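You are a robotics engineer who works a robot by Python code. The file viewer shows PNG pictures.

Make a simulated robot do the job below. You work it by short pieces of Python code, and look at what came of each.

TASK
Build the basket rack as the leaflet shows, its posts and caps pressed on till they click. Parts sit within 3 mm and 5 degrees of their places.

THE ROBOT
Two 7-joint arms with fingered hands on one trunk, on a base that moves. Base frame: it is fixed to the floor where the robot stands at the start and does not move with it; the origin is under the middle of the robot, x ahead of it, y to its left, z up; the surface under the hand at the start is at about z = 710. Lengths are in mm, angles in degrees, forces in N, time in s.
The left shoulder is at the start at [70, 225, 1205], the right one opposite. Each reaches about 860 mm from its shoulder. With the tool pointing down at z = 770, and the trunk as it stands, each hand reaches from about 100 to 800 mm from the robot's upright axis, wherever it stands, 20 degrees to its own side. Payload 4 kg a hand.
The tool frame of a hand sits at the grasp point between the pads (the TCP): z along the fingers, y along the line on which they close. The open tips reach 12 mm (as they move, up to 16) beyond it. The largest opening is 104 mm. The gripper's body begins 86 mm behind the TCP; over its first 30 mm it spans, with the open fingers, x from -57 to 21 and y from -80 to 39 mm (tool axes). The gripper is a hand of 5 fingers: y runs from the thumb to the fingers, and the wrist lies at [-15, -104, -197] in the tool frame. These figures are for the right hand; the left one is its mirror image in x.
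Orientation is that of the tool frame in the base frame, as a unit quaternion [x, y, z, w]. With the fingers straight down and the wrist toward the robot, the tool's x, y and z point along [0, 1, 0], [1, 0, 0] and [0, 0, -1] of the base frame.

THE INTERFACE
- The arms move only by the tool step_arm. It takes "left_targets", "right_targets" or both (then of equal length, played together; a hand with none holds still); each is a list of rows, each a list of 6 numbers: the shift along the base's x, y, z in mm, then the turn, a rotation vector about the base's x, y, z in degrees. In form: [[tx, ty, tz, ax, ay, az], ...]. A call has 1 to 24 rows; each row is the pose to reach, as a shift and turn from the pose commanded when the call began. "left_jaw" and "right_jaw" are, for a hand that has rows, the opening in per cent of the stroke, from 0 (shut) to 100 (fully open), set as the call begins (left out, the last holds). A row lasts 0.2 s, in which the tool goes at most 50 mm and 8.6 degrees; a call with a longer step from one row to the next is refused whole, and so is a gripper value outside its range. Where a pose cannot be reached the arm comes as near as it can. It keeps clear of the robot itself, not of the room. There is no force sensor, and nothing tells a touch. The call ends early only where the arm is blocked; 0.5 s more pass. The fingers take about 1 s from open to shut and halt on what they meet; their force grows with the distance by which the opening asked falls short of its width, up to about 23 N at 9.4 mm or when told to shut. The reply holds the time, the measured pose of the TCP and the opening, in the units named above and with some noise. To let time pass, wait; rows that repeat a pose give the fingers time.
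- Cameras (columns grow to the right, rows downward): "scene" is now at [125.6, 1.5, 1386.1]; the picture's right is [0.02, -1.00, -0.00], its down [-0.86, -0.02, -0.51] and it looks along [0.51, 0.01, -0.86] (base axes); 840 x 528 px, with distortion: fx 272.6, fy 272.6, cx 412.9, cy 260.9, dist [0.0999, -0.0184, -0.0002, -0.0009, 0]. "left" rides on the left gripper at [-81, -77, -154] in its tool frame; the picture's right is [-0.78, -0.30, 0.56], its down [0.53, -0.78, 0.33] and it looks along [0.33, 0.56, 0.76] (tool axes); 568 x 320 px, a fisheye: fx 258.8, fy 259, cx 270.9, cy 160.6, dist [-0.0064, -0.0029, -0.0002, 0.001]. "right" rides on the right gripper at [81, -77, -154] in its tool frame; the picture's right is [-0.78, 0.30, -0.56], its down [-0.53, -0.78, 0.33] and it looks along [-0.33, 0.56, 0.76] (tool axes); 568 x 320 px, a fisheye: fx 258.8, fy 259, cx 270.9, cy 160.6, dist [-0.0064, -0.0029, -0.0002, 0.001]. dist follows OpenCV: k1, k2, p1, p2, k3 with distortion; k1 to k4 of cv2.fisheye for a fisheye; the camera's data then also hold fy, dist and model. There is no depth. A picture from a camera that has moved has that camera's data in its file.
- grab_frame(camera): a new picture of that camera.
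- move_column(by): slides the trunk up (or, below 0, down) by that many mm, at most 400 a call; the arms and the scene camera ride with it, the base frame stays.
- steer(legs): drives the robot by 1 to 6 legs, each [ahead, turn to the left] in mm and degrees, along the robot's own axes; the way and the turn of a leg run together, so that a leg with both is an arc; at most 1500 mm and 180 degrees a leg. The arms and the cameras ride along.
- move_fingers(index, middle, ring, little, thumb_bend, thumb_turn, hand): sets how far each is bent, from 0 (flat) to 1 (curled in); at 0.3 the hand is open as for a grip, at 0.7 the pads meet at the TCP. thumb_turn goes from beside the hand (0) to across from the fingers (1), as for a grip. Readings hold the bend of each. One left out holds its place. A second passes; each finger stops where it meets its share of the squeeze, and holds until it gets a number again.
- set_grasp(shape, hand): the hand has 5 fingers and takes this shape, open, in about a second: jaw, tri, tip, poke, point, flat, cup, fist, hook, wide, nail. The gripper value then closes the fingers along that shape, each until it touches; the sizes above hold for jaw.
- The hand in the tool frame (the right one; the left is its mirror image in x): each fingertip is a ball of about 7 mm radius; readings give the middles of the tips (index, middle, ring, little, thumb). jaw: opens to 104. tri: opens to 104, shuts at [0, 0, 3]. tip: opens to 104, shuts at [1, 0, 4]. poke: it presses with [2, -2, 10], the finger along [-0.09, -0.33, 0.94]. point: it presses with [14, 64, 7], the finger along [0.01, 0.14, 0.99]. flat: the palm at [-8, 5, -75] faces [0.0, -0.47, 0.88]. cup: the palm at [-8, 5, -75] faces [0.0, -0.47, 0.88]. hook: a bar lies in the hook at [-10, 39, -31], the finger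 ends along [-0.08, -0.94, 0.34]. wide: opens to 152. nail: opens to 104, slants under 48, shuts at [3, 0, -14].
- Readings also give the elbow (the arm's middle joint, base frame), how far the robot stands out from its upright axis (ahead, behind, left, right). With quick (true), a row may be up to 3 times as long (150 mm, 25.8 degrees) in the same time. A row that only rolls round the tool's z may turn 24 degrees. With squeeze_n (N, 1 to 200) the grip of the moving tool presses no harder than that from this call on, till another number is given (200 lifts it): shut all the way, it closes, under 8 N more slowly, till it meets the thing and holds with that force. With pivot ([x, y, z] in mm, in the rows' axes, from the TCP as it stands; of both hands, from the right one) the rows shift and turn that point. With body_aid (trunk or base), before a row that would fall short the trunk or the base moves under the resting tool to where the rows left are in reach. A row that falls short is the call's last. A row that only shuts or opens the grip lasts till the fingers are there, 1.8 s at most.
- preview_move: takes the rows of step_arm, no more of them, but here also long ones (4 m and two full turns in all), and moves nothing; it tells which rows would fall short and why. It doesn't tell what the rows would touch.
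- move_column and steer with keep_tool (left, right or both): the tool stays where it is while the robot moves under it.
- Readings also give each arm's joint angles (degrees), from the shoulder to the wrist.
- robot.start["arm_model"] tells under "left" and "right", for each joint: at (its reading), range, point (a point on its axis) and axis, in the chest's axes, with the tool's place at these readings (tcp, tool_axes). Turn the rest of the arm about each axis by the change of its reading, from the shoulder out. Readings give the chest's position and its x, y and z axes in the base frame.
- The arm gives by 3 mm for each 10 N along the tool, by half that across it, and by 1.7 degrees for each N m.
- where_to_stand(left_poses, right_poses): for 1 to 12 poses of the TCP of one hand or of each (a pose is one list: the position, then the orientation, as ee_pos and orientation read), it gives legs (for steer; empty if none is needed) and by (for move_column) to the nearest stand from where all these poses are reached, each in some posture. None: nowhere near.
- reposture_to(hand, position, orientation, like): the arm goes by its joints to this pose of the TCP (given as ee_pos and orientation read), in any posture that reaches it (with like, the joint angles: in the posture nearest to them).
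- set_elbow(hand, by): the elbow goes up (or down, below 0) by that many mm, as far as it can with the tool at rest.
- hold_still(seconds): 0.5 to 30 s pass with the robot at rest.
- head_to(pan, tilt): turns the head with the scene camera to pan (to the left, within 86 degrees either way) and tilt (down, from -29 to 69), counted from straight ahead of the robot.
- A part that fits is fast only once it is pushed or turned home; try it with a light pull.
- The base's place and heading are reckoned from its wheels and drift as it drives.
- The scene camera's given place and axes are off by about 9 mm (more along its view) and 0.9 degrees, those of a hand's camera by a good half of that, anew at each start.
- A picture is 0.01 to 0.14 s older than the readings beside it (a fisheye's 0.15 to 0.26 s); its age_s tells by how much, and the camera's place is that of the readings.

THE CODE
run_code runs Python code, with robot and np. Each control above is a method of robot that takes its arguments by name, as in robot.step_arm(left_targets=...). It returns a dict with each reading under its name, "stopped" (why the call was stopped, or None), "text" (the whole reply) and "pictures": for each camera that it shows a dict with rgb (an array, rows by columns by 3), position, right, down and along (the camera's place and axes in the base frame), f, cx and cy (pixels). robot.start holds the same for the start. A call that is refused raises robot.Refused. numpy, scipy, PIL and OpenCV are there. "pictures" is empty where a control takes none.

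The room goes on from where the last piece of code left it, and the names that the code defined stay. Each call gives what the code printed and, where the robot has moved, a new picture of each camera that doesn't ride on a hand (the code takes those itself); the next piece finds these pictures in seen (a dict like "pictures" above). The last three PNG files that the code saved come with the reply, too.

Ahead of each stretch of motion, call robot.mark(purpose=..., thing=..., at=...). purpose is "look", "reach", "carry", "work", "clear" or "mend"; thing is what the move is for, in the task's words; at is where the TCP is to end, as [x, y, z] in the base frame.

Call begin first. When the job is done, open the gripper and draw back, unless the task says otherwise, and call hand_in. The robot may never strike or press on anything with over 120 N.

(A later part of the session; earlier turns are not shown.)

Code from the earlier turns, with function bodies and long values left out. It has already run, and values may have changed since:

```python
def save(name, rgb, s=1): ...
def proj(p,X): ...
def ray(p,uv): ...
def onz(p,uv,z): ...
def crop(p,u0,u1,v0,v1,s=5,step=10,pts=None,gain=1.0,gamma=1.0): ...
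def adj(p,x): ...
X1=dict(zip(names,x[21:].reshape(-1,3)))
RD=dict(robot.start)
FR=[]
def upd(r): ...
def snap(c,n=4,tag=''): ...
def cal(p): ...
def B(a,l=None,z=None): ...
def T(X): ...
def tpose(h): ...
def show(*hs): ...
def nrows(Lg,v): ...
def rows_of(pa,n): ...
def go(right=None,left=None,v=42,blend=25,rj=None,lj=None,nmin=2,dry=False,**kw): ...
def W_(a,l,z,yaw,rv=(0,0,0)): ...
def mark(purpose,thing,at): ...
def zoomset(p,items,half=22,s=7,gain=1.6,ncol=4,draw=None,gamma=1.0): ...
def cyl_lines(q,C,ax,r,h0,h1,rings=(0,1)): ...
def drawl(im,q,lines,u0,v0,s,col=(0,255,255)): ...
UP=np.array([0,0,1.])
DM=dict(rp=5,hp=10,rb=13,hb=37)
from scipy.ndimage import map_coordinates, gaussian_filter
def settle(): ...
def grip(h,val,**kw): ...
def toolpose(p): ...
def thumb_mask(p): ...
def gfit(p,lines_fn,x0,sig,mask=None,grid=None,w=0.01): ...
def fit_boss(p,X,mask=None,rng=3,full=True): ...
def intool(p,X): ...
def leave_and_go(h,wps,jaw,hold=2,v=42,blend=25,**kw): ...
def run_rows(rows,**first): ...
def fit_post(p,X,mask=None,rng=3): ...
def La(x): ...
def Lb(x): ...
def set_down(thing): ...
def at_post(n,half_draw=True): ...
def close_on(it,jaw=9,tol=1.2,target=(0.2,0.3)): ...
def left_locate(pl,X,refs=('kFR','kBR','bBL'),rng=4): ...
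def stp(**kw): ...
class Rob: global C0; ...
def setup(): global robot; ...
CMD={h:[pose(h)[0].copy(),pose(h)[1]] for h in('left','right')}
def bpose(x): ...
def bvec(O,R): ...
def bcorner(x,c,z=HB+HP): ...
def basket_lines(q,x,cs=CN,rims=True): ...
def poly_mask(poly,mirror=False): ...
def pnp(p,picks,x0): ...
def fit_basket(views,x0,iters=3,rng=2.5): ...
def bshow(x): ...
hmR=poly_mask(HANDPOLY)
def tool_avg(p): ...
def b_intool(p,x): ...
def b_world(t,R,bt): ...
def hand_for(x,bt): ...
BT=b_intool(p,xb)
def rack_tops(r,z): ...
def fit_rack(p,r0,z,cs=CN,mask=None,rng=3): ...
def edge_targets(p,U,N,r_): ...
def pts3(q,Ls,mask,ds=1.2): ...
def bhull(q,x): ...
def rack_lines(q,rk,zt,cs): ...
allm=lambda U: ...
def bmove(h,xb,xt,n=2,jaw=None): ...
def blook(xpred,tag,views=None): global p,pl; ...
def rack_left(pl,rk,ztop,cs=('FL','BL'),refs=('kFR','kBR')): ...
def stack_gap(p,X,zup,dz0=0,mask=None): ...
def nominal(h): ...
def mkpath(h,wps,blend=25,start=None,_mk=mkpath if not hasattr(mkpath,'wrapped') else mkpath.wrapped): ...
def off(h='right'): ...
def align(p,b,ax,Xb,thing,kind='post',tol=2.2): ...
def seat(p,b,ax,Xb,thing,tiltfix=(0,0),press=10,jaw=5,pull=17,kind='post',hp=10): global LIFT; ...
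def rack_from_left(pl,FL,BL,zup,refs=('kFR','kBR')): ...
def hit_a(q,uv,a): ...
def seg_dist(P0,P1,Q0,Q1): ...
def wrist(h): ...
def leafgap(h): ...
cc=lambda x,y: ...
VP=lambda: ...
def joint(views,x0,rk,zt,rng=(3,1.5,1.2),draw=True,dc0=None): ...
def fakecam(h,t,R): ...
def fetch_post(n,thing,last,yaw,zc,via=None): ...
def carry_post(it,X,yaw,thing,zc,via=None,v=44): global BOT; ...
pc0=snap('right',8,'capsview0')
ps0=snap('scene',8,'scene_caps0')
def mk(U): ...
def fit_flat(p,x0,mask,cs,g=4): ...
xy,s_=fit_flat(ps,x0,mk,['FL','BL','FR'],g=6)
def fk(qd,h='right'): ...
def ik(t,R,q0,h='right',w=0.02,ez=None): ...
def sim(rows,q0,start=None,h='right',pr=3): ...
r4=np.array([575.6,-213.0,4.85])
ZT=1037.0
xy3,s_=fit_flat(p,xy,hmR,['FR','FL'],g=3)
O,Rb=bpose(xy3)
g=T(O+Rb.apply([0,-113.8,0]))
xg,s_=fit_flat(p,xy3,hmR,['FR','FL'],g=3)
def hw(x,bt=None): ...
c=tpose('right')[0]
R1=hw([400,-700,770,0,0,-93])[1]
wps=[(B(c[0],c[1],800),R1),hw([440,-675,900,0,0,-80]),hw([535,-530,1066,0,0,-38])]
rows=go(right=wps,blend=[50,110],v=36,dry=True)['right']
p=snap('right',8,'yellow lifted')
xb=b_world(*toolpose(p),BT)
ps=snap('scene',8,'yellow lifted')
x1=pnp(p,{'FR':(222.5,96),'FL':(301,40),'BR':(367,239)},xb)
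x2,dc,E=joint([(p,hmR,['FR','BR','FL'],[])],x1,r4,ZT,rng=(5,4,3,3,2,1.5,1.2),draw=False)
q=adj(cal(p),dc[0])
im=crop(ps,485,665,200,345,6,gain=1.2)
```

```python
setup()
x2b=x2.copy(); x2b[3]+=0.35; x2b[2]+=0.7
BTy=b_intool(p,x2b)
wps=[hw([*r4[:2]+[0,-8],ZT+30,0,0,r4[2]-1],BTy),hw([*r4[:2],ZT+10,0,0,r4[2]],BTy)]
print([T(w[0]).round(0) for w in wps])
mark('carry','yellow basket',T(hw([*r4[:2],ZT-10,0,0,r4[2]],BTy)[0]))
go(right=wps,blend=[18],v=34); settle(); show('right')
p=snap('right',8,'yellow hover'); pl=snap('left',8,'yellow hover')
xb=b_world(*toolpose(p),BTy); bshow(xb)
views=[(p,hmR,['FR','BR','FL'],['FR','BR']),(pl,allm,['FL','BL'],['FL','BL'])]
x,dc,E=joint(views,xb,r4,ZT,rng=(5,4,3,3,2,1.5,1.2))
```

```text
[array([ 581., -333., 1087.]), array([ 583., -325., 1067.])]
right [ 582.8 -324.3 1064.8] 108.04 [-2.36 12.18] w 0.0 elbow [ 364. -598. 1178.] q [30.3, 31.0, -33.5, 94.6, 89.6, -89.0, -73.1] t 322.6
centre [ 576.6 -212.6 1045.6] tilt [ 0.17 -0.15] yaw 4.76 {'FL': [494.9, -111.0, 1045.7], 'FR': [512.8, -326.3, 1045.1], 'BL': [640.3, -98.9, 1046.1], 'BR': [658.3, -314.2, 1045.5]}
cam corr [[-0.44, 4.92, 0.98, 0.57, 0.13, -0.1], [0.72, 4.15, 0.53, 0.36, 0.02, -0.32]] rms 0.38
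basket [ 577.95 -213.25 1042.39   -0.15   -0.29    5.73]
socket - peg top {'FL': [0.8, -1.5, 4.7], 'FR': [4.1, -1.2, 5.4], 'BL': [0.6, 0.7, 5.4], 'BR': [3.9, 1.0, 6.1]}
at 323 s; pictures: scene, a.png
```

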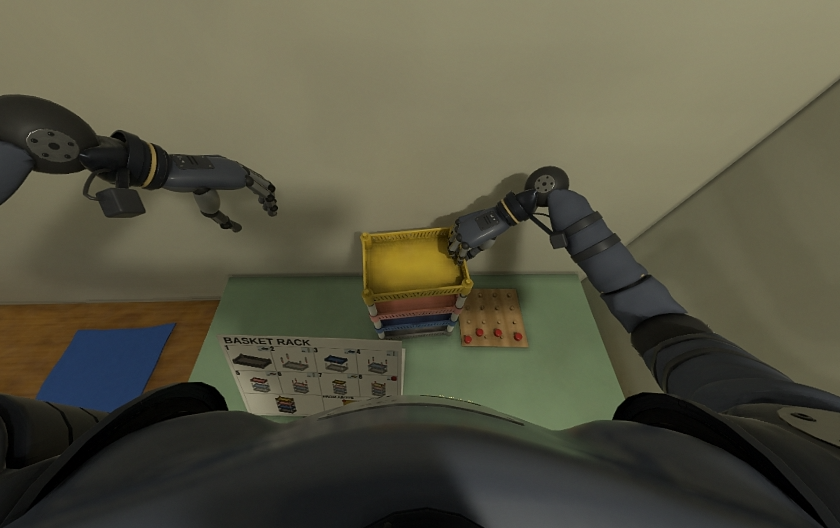

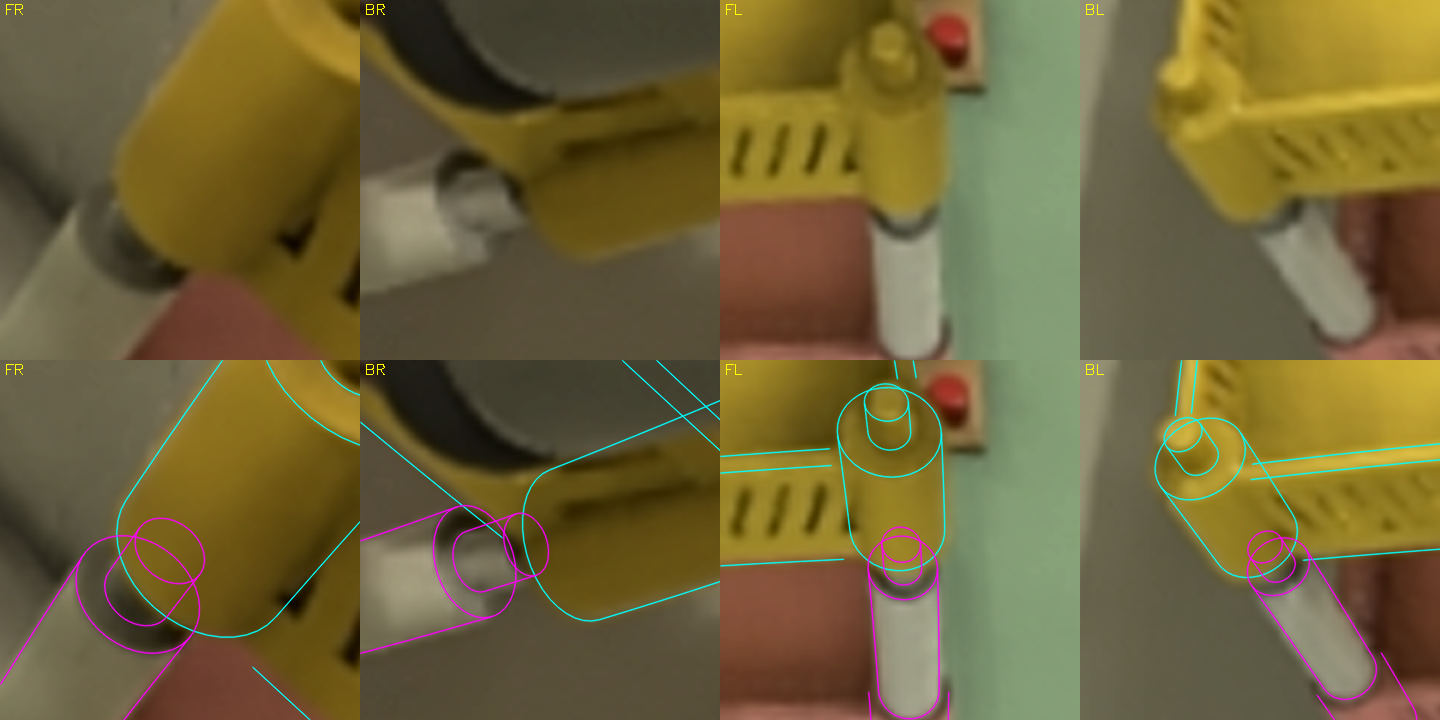

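```python
setup()
x,dc,E=joint(views,x,r4,ZT,rng=(2,1.5,1.2,1.2),dc0=dc,draw=False)
xt=np.array([*r4[:2],ZT+2.5,0,0,r4[2]])
print(off())
bmove('right',x,xt); settle(); show('right'); print(off())
p=snap('right',8,'yellow near'); pl=snap('left',8,'yellow near')
views=[(p,hmR,['FR','BR','FL'],['FR','BR']),(pl,allm,['FL','BL'],['FL','BL'])]
x,dc,E=joint(views,xt,r4,ZT,rng=(5,4,3,3,2,1.5,1.2,1.2),dc0=dc)
```

```text
cam corr [[-0.48, 4.92, 0.98, 0.57, 0.14, -0.09], [0.67, 3.95, 0.43, 0.34, 0.02, -0.31]] rms 0.37
basket [ 577.95 -213.27 1042.39   -0.14   -0.29    5.75]
socket - peg top {'FL': [0.8, -1.6, 4.7], 'FR': [4.1, -1.3, 5.4], 'BL': [0.6, 0.7, 5.4], 'BR': [3.9, 1.0, 6.0]}
[ 0.00544372  0.68333522 -2.245     ]
right [ 579.2 -324.  1062.2] 107.53 [-2.64 12.32] w 0.0 elbow [ 363. -599. 1175.] q [29.4, 31.3, -33.3, 95.1, 89.6, -88.5, -72.8] t 323.7
[ 0.32572315  0.85090482 -1.66751845]
cam corr [[-1.02, 4.5, 0.17, 0.42, 0.11, 0.04], [0.5, 4.22, 0.43, 0.42, 0.02, -0.28]] rms 0.38
basket [ 574.8  -212.5  1042.      1.17   -0.01    5.07]
socket - peg top {'FL': [-1.2, 0.2, 7.0], 'FR': [-0.4, 0.3, 2.7], 'BL': [-1.2, 0.7, 7.3], 'BR': [-0.4, 0.8, 3.0]}
at 324 s; pictures: scene, a.png
```

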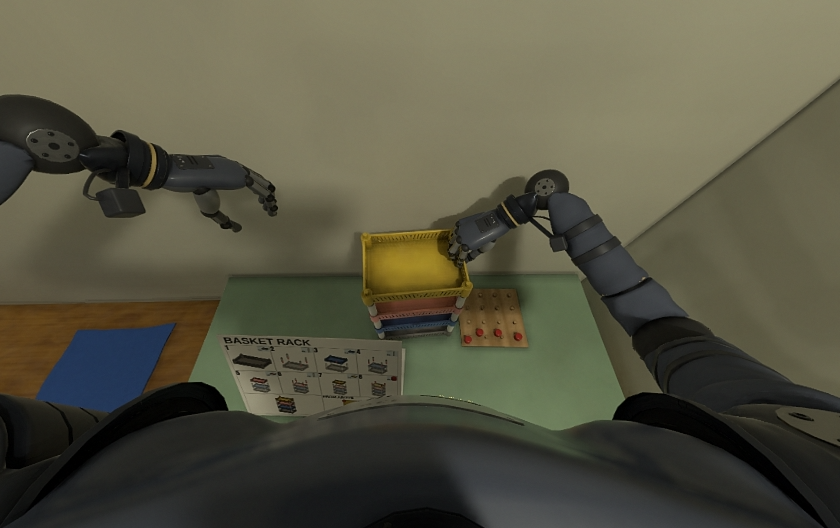

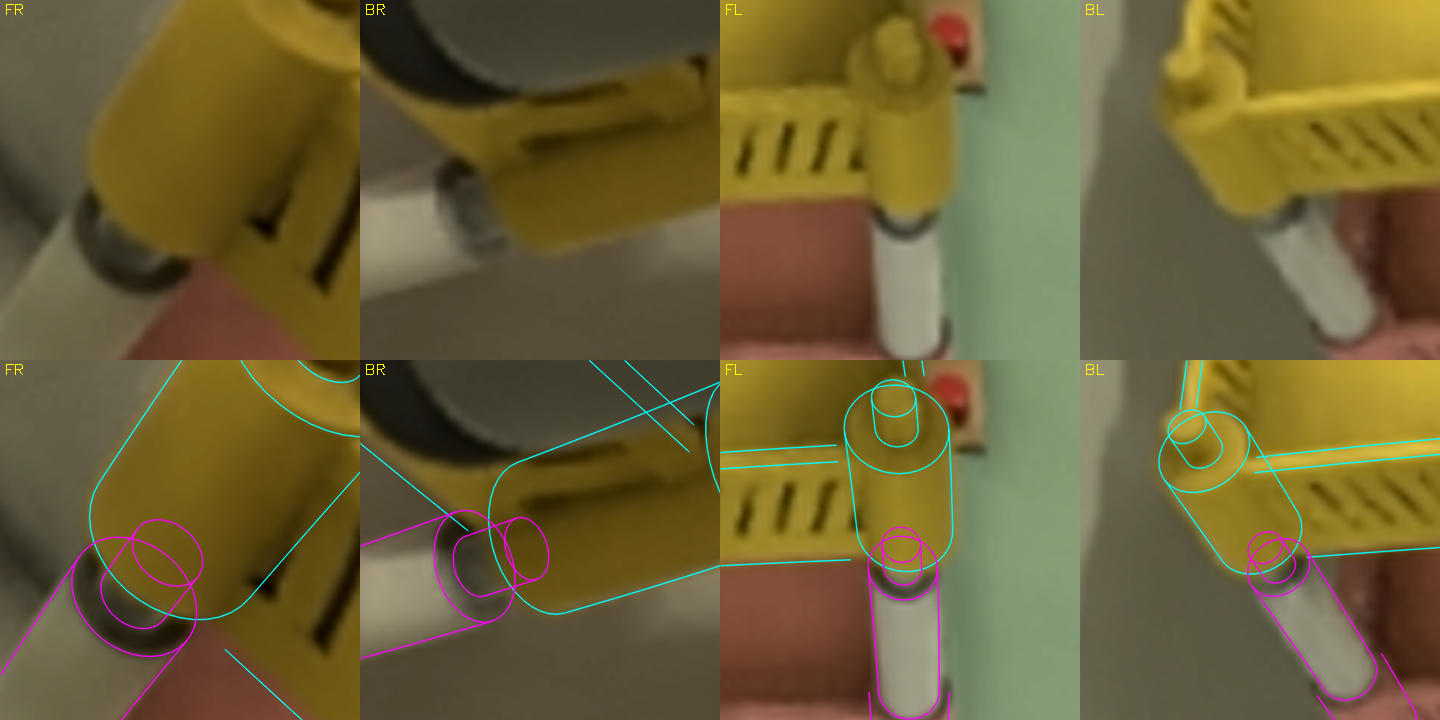

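```python
setup()
xt=np.array([r4[0]-0.2,r4[1],ZT-12.0,-0.1,0,r4[2]+0.05])
mark('work','yellow basket',tpose('right')[0]+[0,0,-14.5])
bmove('right',x,xt,n=5); settle(); show('right'); print(off())
p=snap('right',8,'yellow down'); pl=snap('left',8,'yellow down')
views=[(p,hmR,['FR','BR','FL'],['FR','BR']),(pl,allm,['FL','BL'],['FL','BL'])]
x,dc,E=joint(views,xt+[0,0,2,0,0,0],r4,ZT,rng=(5,4,3,3,2,1.5,1.2,1.2),dc0=dc)
```

```text
right [ 578.6 -323.6 1049.4] 106.92 [-2.64 11.2 ] w 0.0 elbow [ 360. -599. 1174.] q [29.0, 31.0, -34.3, 94.3, 87.8, -87.7, -73.1] t 325.7
[-0.52595072  1.34431023  0.07920988]
cam corr [[-1.03, 6.06, -0.86, 0.65, 0.13, 0.04], [0.17, 2.39, -0.36, 0.17, 0.02, -0.36]] rms 0.38
basket [ 575.94 -212.95 1027.24   -0.03    0.1     4.9 ]
socket - peg top {'FL': [0.3, -0.0, -9.7], 'FR': [0.4, 0.0, -9.6], 'BL': [0.3, 0.1, -9.9], 'BR': [0.4, 0.1, -9.9]}
at 326 s; pictures: scene, a.png
```

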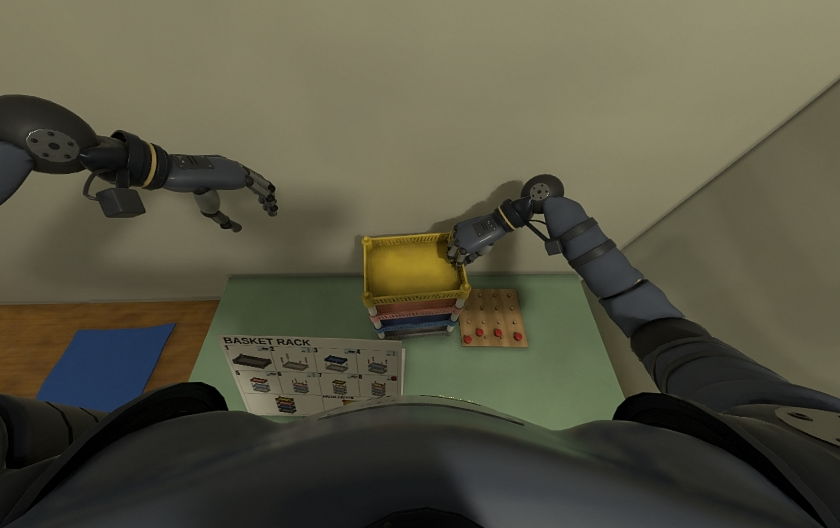

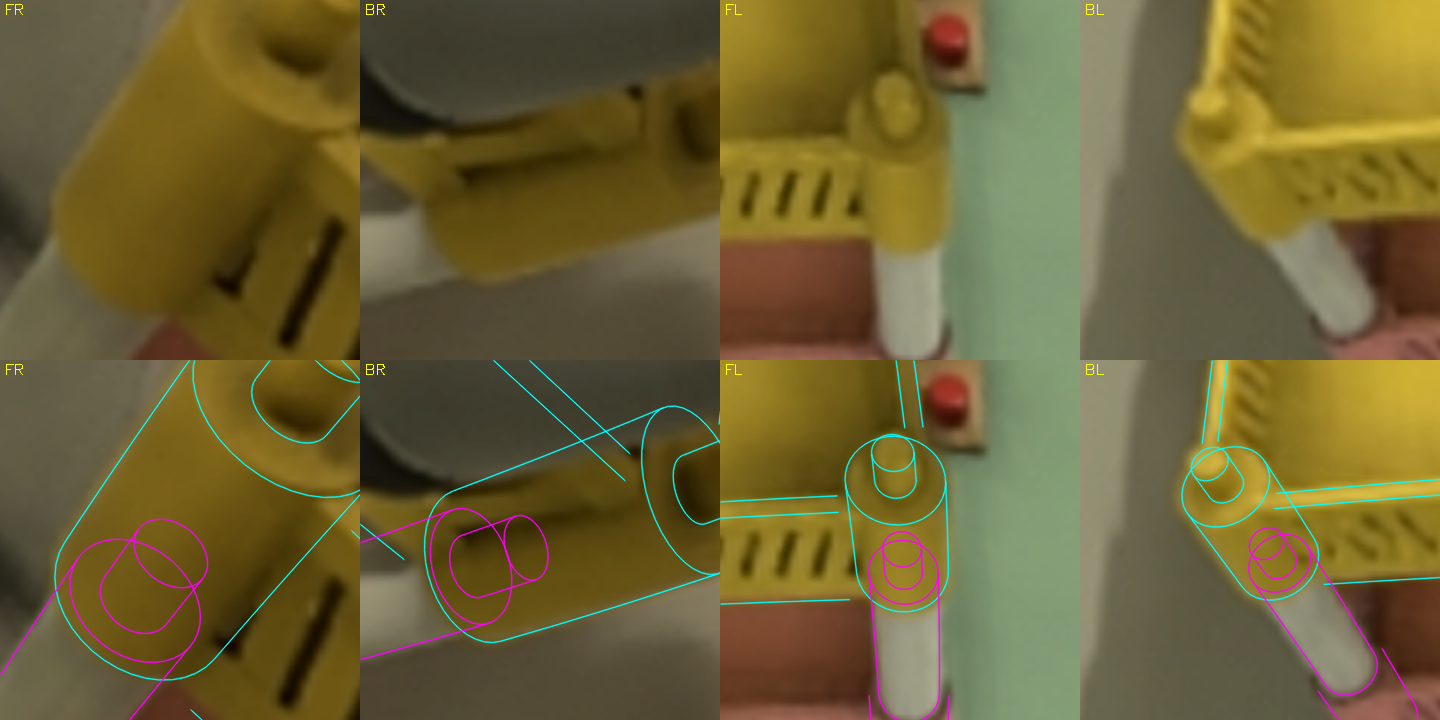

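```python
setup()
Z4=1027.2+49; r4=np.array([575.9,-213.0,4.9]); print(Z4)
pv=[f for f in FR if f['tag']=='yellow lifted' and f['cam']=='right'][0]
pw=[f for f in FR if f['tag']=='above post 12'][0]
picks=[(41,53),(63,91),(66,163),(70,257)]
q=cal(pc0); CP=[onz(q,np.array(uv,float),737) for uv in picks]; print([T(c).round(1) for c in CP])
res=[]; 
for i,c in enumerate(CP):
    f=lambda x:cyl_lines(q,np.array([x[0],x[1],720.]),UP,x[2],0,x[3])
    x,s_=gfit(pc0,f,np.r_[c[:2],10.5,17],[8,8,3,6],None,grid=((0,1),3,1.0)); res.append(x); print(i,T(np.r_[x[:2],0]).round(1),x[2:].round(2),'%.2f'%s_)
ims=[]
for pp,hs,s in ((pc0,26,7),(pw,14,13),(pv,14,13)):
    qq=cal(pp); it={str(i):proj(qq,np.r_[x[:2],729]) for i,x in enumerate(res)}
    def dr(im,n,u0,v0,s): drawl(im,qq,sum([cyl_lines(qq,np.array([x[0],x[1],720.]),UP,x[2],0,x[3]) for x in res],[]),u0,v0,s)
    ims.append(zoomset(pp,it,hs,s,ncol=4,draw=dr,gain=1.8)[0])
save('a.png',np.vstack(ims))
st=robot.start['pictures']['scene']; save('b.png',crop(st,0,840,0,528,2,gain=1.2))
```

```text
1076.2
[array([ 483.8, -387.9,  737. ]), array([ 505.5, -429.7,  737. ]), array([ 503.6, -486.6,  737. ]), array([ 491.6, -546.8,  737. ])]
0 [ 482.5 -387.8    0. ] [10.08 17.59] 1.21
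1 [ 504.7 -428.3    0. ] [10.99 16.86] 0.96
2 [ 502.4 -483.9    0. ] [11.44 10.87] 1.04
3 [ 491.2 -547.     0. ] [10.57 17.63] 1.17
at 326 s; pictures: a.png, b.png
```

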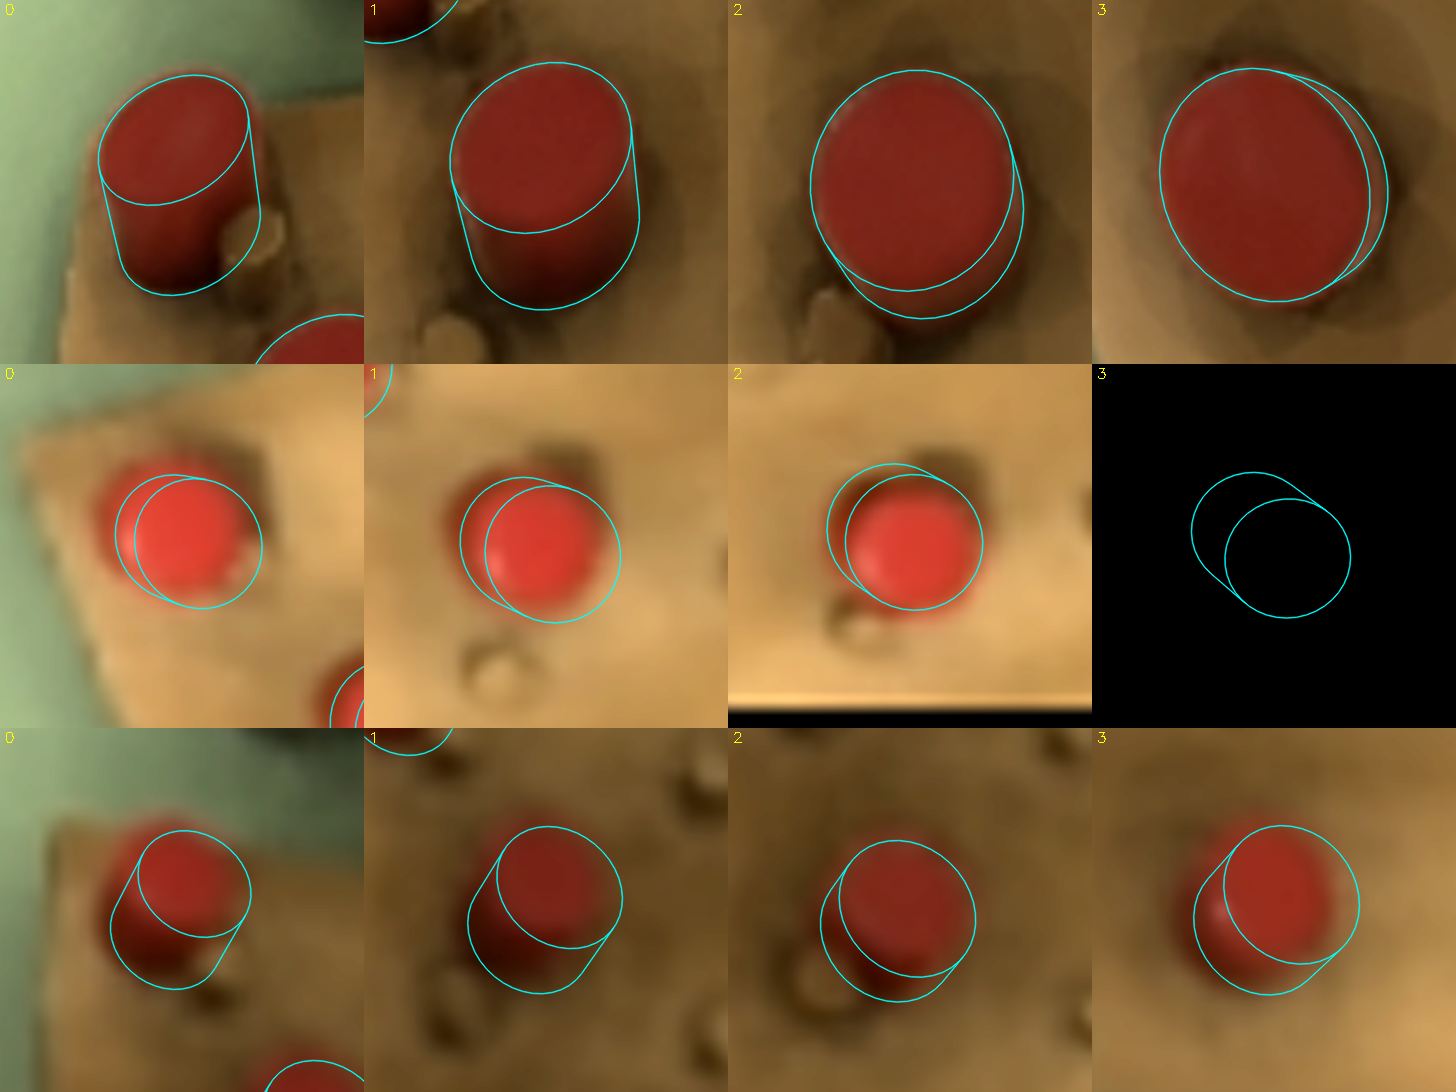

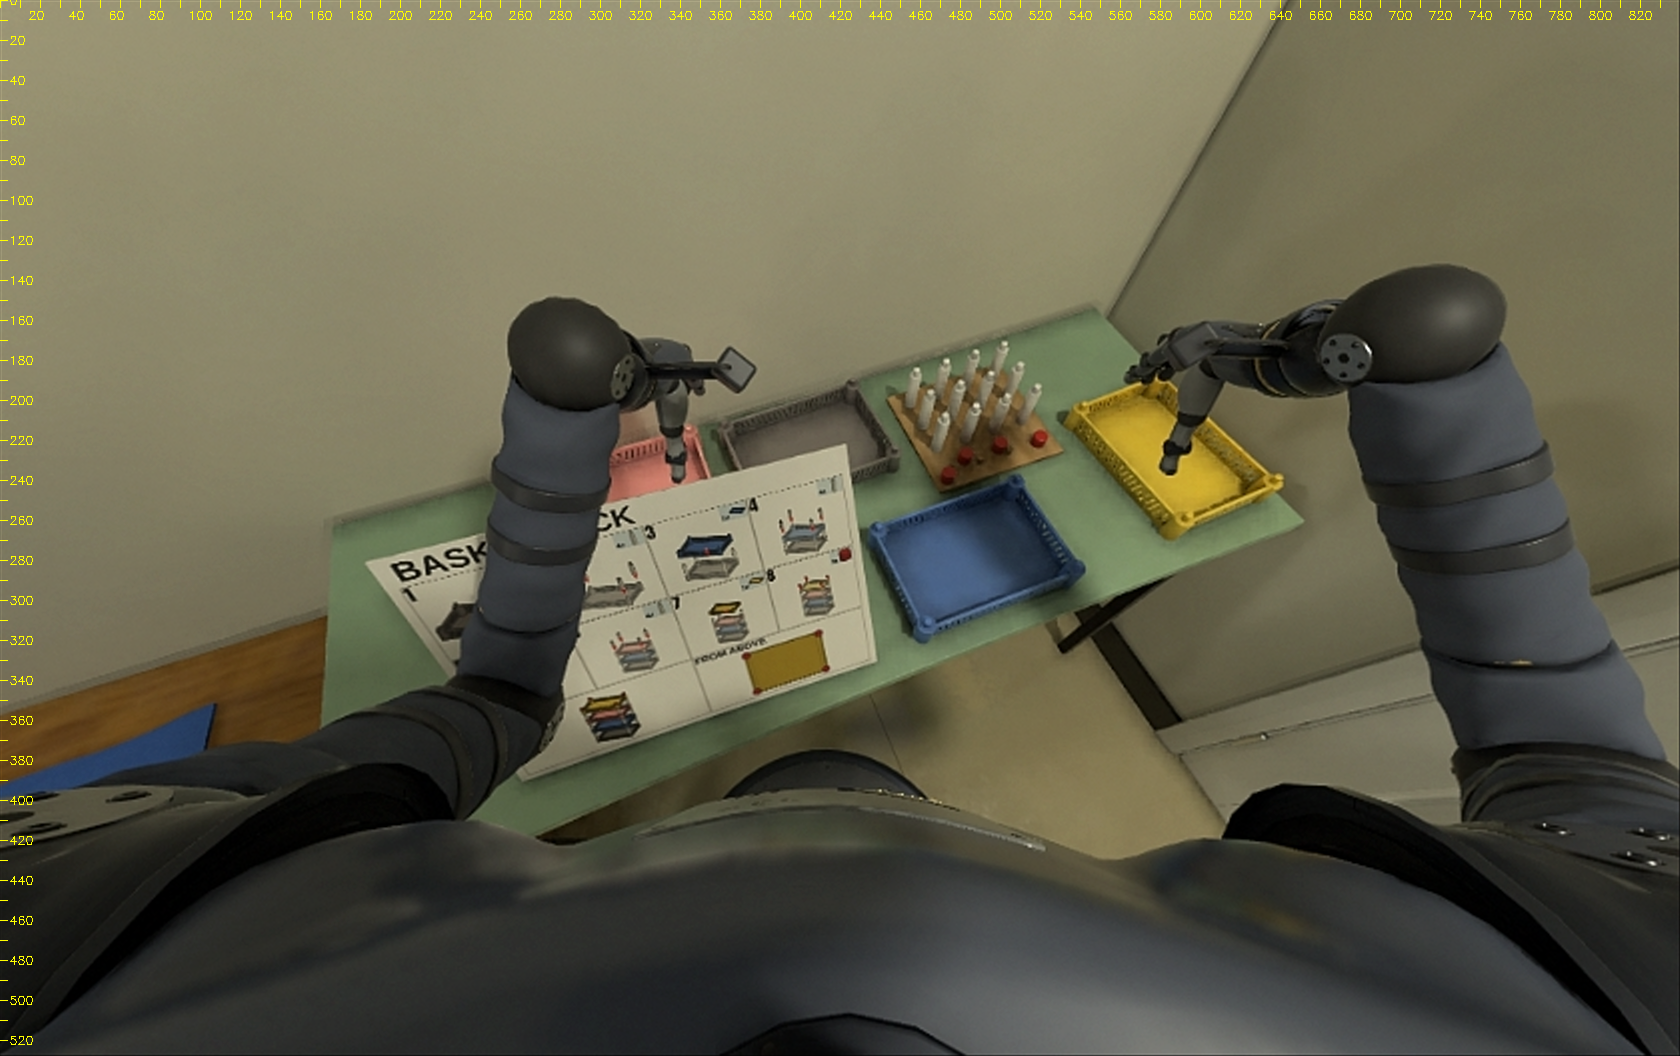

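```python
setup()
DM['rc']=10.8; DM['hc']=17.5
q=cal(pc0)
CP=[]
for i,c in enumerate([onz(q,np.array(uv,float),737.5) for uv in picks]):
    f=lambda x:cyl_lines(q,np.array([x[0],x[1],720.]),UP,DM['rc'],0,DM['hc'])
    x,s_=gfit(pc0,f,c[:2],[8,8],None,grid=((0,1),2,0.7)); CP.append(np.r_[x,720]); print(i,T(CP[-1]).round(1),'%.2f'%s_)
pk={'g0':(51.5,67),'g1':(50,119.5),'g2':(56,184.5),'p00':(101.5,62.5),'p01':(106,110),'p02':(115.5,171),'p03':(134,240.5)}
PG={}
for n,uv in pk.items():
    c=onz(q,np.array(uv,float),728)
    f=lambda x:cyl_lines(q,np.array([x[0],x[1],720.]),UP,x[2],0,x[3])
    x,s_=gfit(pc0,f,np.r_[c[:2],4,8],[4,4,1,4],None); PG[n]=x; print(n,T(c).round(1),T(np.r_[x[:2],0]).round(1),x[2:].round(1),'%.2f'%s_, T(X1[n]).round(1) if n in X1 else '')
im=crop(pc0,20,150,35,285,5,gain=1.8); raw=im.copy()
drawl(im,q,sum([cyl_lines(q,np.array([x[0],x[1],720.]),UP,x[2],0,x[3]) for x in PG.values()],[])+sum([cyl_lines(q,c,UP,DM['rc'],0,DM['hc']) for c in CP],[]),20,35,5); save('a.png',np.hstack([raw,im]))
for f in FR:
    if f['tag'] in('capsview0','hover post 12','above post 12'): print(f['tag'],f['rd']['right_gripper_width'],f['rd']['right_fingertips'])
```

```text
0 [ 483.1 -387.8  720. ] 1.14
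1 [ 504.8 -428.6  720. ] 0.96
2 [ 503. -486.  720.] 0.94
3 [ 491.  -546.9  720. ] 1.15
g0 [ 493.4 -397.5  728. ] [ 493.2 -399.     0. ] [ 4.4 10.1] 1.15 
g1 [ 492.8 -447.1  728. ] [ 492.5 -448.1    0. ] [ 4.1 10.3] 1.23 
g2 [ 492.4 -497.   728. ] [ 490.6 -498.3    0. ] [ 4.9 11.3] 0.94 
p00 [ 539.8 -399.4  728. ] [ 540.5 -400.1    0. ] [ 4.  10.9] 1.09 [ 539.8 -396.7  795.7]
p01 [ 540. -447.  728.] [ 539.8 -448.9    0. ] [ 4.2 10.6] 1.32 [ 539.2 -446.7  795.6]
p02 [ 539.2 -496.8  728. ] [ 539.8 -495.5    0. ] [4.4 1.7] 1.41 [ 538.8 -496.8  795.7]
p03 [ 538.8 -547.7  728. ] [ 538.8 -547.3    0. ] [4.4 5.9] 1.44 [ 537.7 -546.5  795.7]
capsview0 31.0 [[8.8, 22.7, 4.3], [-8.7, 23.6, 4.2], [-24.3, -6.5, -54.0], [-35.6, -8.4, -61.8], [0.0, -24.0, 2.8]]
hover post 12 13.4 [[8.3, 11.8, 2.6], [-9.5, 13.5, 3.4], [-26.3, -4.9, -65.3], [-37.8, -6.1, -69.9], [-0.4, -11.6, 1.0]]
above post 12 34.2 [[9.6, 23.9, 3.3], [-8.8, 22.9, 2.9], [-24.9, -7.2, -54.9], [-36.4, -8.4, -61.9], [0.2, -25.5, 2.6]]
at 326 s; pictures: a.png
```

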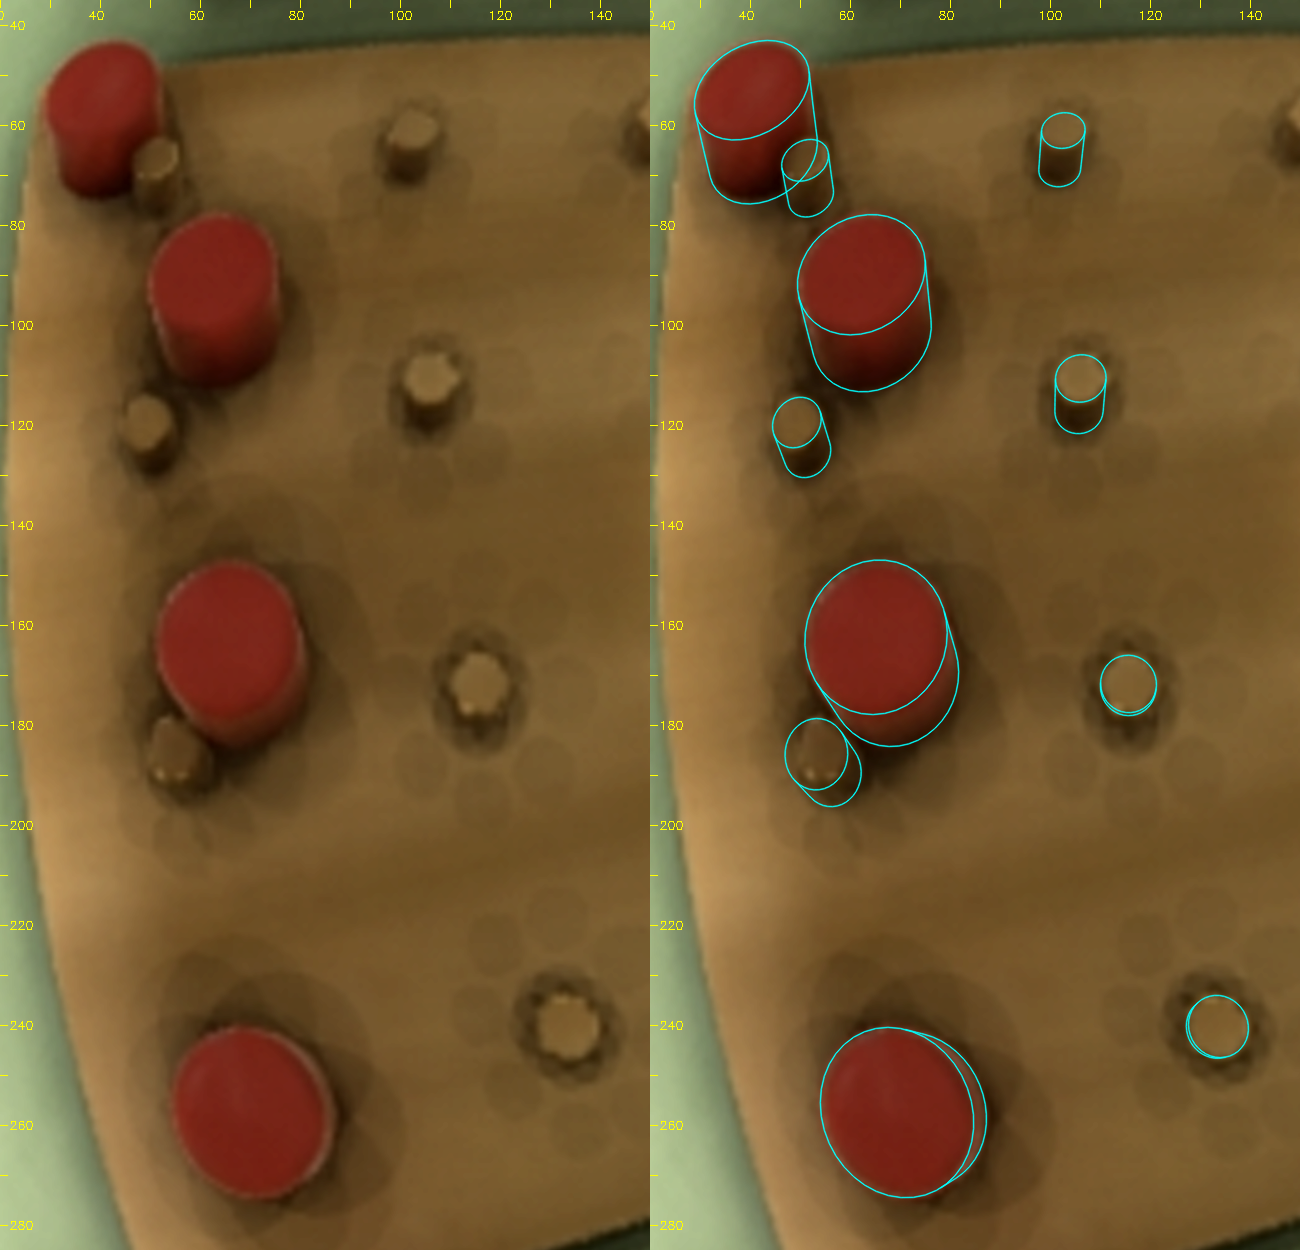

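```python
setup()
q=cal(pc0); t,R=toolpose(pc0); cpos=R.inv().apply(q['position']-t)
for n,uv,xs in (('tip',(268,165),(9,)),('DIP',(275,147),(9,11)),('PIP',(297,122),(9,12)),('MCP',(350,103),(9,13))):
    d=R.inv().apply(ray(q,np.array(uv,float)))
    print(n,[ (cpos+d*(x-cpos[0])/d[0]).round(0) for x in xs])
for lev,z in (('grey',760.5),):
    pass
pw_=cal(pw)
g_=[fit_boss(pc0,B(503,-331,760.5),None,rng=5)]
print([ (T(a).round(1),round(b,2)) for a,b in g_])
im=crop(pc0,220,420,80,270,5,gain=1.6); save('a.png',im)
print(off(), CMD['right'][0], RD['right_fingertips'])
```

```text
tip [array([[   9., -150., -215.]])]
DIP [array([[   9., -150., -215.]]), array([[  11., -148., -213.]])]
PIP [array([[   9., -150., -215.]]), array([[  12., -147., -212.]])]
MCP [array([[   9., -150., -215.]]), array([[  13., -146., -211.]])]
[(array([ 504.1, -327.3,  760.5]), np.float64(0.72))]
[-0.52595072  1.34431023  0.07920988] [ 657.78765065  -77.26040836 1048.62079012] [[5.6, 4.9, 5.2], [-10.3, 4.0, 4.1], [-28.0, 0.9, 0.2], [-41.6, -0.3, -13.4], [-0.3, -7.7, 2.1]]
at 326 s; pictures: a.png
```

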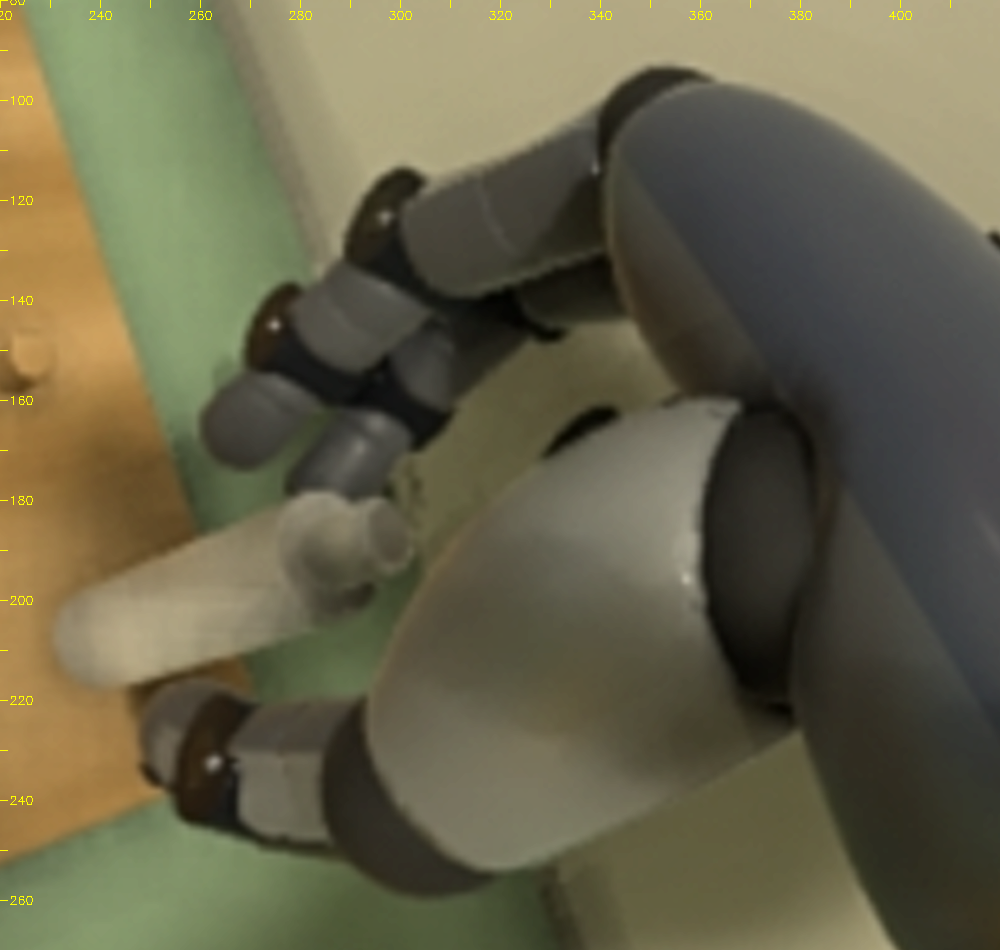

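```python
setup()
for n,uv,xs in (('tip',(268,165),(9,)),('DIP',(279,148),(9,11)),('PIP',(301,124),(9,12)),('MCP',(354,106),(9,13))):
    d=R.inv().apply(np.array(ray(q,np.array(uv,float))).reshape(-1,3)[-1])
    print(n,d.round(2),[ (cpos+d*(x-cpos[0])/d[0]).round(0).tolist() for x in xs])
```

```text
tip [-0.35  0.53  0.77] [[9.0, 23.0, 4.0]]
DIP [-0.35  0.6   0.72] [[9.0, 36.0, -4.0], [11.0, 33.0, -8.0]]
PIP [-0.36  0.68  0.64] [[9.0, 49.0, -26.0], [12.0, 44.0, -31.0]]
MCP [-0.46  0.76  0.46] [[9.0, 33.0, -78.0], [13.0, 26.0, -82.0]]
at 326 s; pictures: none, as the robot has not moved
```

```python
setup()
def vline(p,uv0,uv1,half=5):
    g=p['rgb'].astype(float).mean(2); g=gaussian_filter(g,0.7); uv0=np.array(uv0,float); uv1=np.array(uv1,float); d=uv1-uv0; n=np.array([-d[1],d[0]])/np.linalg.norm(d); out=[]
    s=np.arange(-half,half+.01,0.25)
    for k in np.linspace(0,1,25):
        P=uv0+k*d+s[:,None]*n; v=sum(map_coordinates(g,[P[:,1]+j*d[1]/np.linalg.norm(d),P[:,0]+j*d[0]/np.linalg.norm(d)],order=1) for j in(-2,-1,0,1,2)); out.append(P[v.argmin()])
    return np.array(out)
po=[f for f in FR if f['tag']=='over yellow' and f['cam']=='right'][0]; pso=[f for f in FR if f['tag']=='over yellow' and f['cam']=='scene'][0]; pg=[f for f in FR if f['tag']=='yellow gripped'][0]
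st=dict(robot.start['pictures']['scene']); st['cam']='scene'
Ls=[]
for pp,a,b in ((pso,(590,273),(700,190)),(po,(372,93),(440,52)),(pg,(392,80),(450,48)),(ps0,(650,227),(760,140))):
    q=cal(pp); U=vline(pp,a,b,7); d=T(ray(q,U)); ang=np.degrees(np.arctan2(d[:,1],d[:,0])); o=T(q['position']); print(pp['tag'],o.round(1),np.median(ang).round(2),ang.std().round(2),ang[[0,6,12,18,24]].round(2)); Ls.append((o[:2],np.radians(np.median(ang))))
A_=np.array([[-np.sin(a),np.cos(a)] for o,a in Ls]); b_=np.array([A_[i]@o for i,(o,a) in enumerate(Ls)]); sol=np.linalg.lstsq(A_,b_,rcond=None)[0]; print(sol,A_@sol-b_)
save('a.png',np.hstack([crop(pso,560,840,60,320,2,gain=1.3),crop(po,300,560,0,260,2,gain=1.3)]))
save('b.png',crop(pso,0,300,260,340,5,gain=1.3))
```

```text
over yellow [ 259.5 -208.  1622.1] -54.8 0.02 [-54.79 -54.78 -54.79 -54.83 -54.82]
over yellow [ 196.3 -636.7  957.7] -23.54 0.02 [-23.54 -23.54 -23.54 -23.59 -23.58]
yellow gripped [ 197.2 -633.2  878.2] -23.76 0.02 [-23.76 -23.81 -23.81 -23.75 -23.74]
scene_caps0 [ 259.7 -208.  1517.1] -54.84 0.01 [-54.84 -54.82 -54.84 -54.83 -54.86]
[ 723.01591975 -865.44835178] [-0.12328784  0.65813958 -0.66221947  0.12809791]
at 326 s; pictures: a.png, b.png
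```

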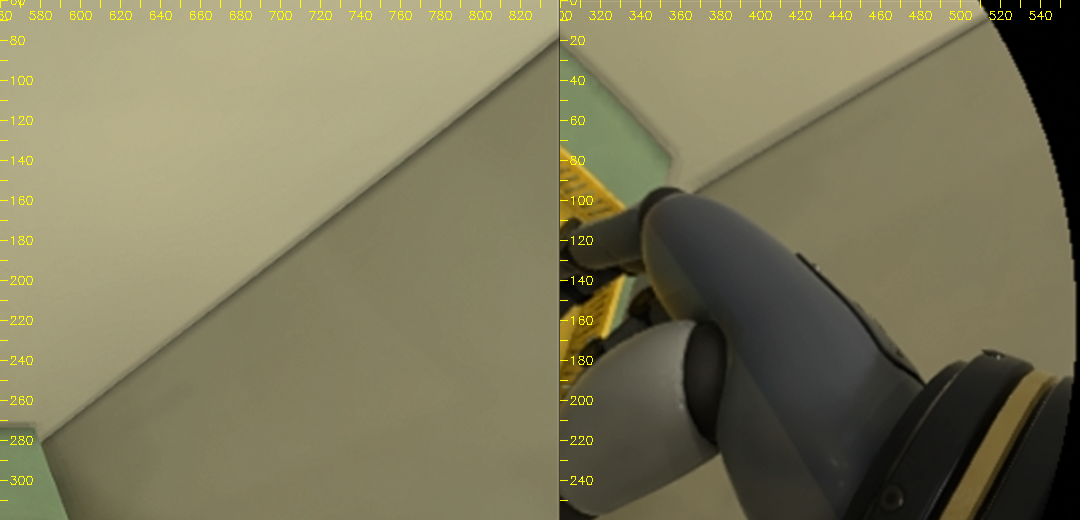

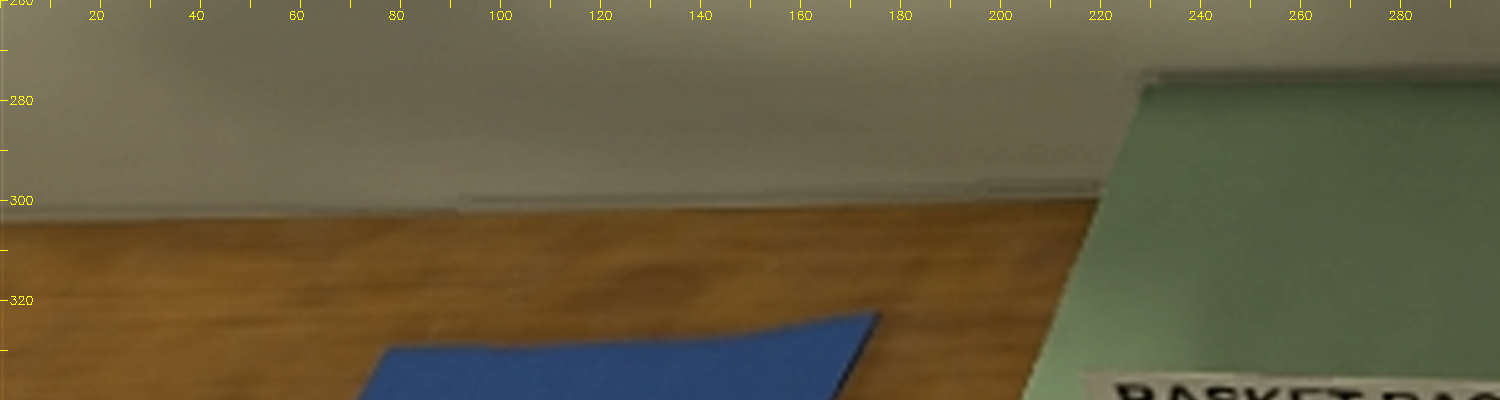

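```python
setup()
qs=cal(pso); print([T(onz(qs,np.array(uv,float),0)).round(0) for uv in ((20,303.8),(100,302.2),(210,299.8))])
def cap_lines(q,bot,ax=UP): return cyl_lines(q,bot,ax,DM['rc'],0,DM['hc'])
def fing_mask(p):
    q=cal(p); t,R=toolpose(p); tm=thumb_mask(p); return tm
def fit_cap(p,X,rng=3):
    q=cal(p); x,s_=gfit(p,lambda x:cap_lines(q,np.array([x[0],x[1],X[2]])),X[:2],[8,8],thumb_mask(p),grid=((0,1),rng,0.6)); return np.r_[x,X[2]],s_
def at_cap(i,tag='at cap',sv='b.png'):
    settle(); show('right'); p=snap('right',8,tag+' %d'%i); q=cal(p)
    X,s_=fit_cap(p,CP[i]); it=intool(p,X); print(i,T(X).round(1),'pred',T(CP[i]).round(1),'foot in tool',it.round(2),'score %.2f'%s_)
    u,v=proj(q,X+[0,0,9]).round().astype(int); im=crop(p,u-45,u+45,v-40,v+40,7,gain=1.6); raw=im.copy(); drawl(im,q,cap_lines(q,X),u-45,v-40,7); save(sv,np.hstack([raw,im]))
    return p,X,it
c=tpose('right')[0]; g=T(CP[3]); R_=CMD['right'][1]
mark('clear','yellow basket',[c[0],c[1],1105])
wps=[(B(c[0],c[1]-6,1108),R_),W_(530,-480,1075,70),W_(g[0],g[1],900,45),W_(g[0],g[1],790,45)]
pa=mkpath('right',wps,[16,90,70]); rows=rows_of(pa,nrows(pa[1][-1],46)); sim(rows,RD['right_joint angles'],pr=3)
```

```text
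[array([ 950., 2017.,    0.]), array([ 947., 1608.,    0.]), array([ 943., 1016.,   -0.])]
0 [ 579. -324. 1061.] q [ 30.  31. -34.  95.  89. -88. -72.] err 0.0 elbow [ 362. -599. 1177.]
3 [ 563. -376. 1098.] q [ 25.  41. -26. 108.  89. -86. -59.] err 0.0 elbow [ 326. -646. 1195.]
6 [ 531. -470. 1062.] q [  1.  55. -11. 117.  82. -71. -48.] err 0.0 elbow [ 227. -700. 1227.]
9 [ 501. -527.  949.] q [-19.  50.  -4. 108.  73. -52. -49.] err 0.0 elbow [ 152. -683. 1213.]
12 [ 490. -546.  826.] q [-16.  39.  -9.  87.  74. -42. -64.] err 0.0 elbow [ 151. -636. 1167.]
14 [ 490. -546.  790.] q [-13.  36. -11.  78.  77. -41. -72.] err 0.0 elbow [ 163. -619. 1151.]
at 326 s; pictures: none, as the robot has not moved
```

```python
setup()
c=tpose('right')[0]; g=T(CP[3]); R_=CMD['right'][1]
mark('reach','cap 1',[g[0],g[1],735])
wps=[(B(c[0],c[1]-6,1112),R_),W_(530,-480,1075,70),W_(g[0],g[1],900,45),W_(g[0],g[1],785,45)]
leave_and_go('right',wps,40,hold=3,v=46,blend=[16,90,70]); show('right')
upd(robot.set_grasp(shape='tri',hand='right'))
p=snap('right',8,'over cap 3'); X,s_=fit_cap(p,CP[3]); print(T(X).round(1),T(CP[3]).round(1),s_,off())
q=cal(p); im=crop(p,120,340,100,300,4,gain=1.5); drawl(im,q,cap_lines(q,X),120,100,4); save('a.png',im)
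pl=snap('left',8,'yellow released'); save('b.png',crop(pl,300,480,0,180,5,gain=1.2))
```

```text
right [ 490.1 -545.9  786.4] 45.02 [-0.29  0.19] w 42.2 elbow [ 165. -625. 1155.] q [-12.1, 37.2, -13.8, 77.4, 79.0, -39.0, -71.6] t 330.7
[ 488.2 -547.7  720. ] [ 491.  -546.9  720. ] 1.1686786204112005 [-1.55298533  0.44054428  2.70020988]
at 332 s; pictures: scene, a.png, b.png
```

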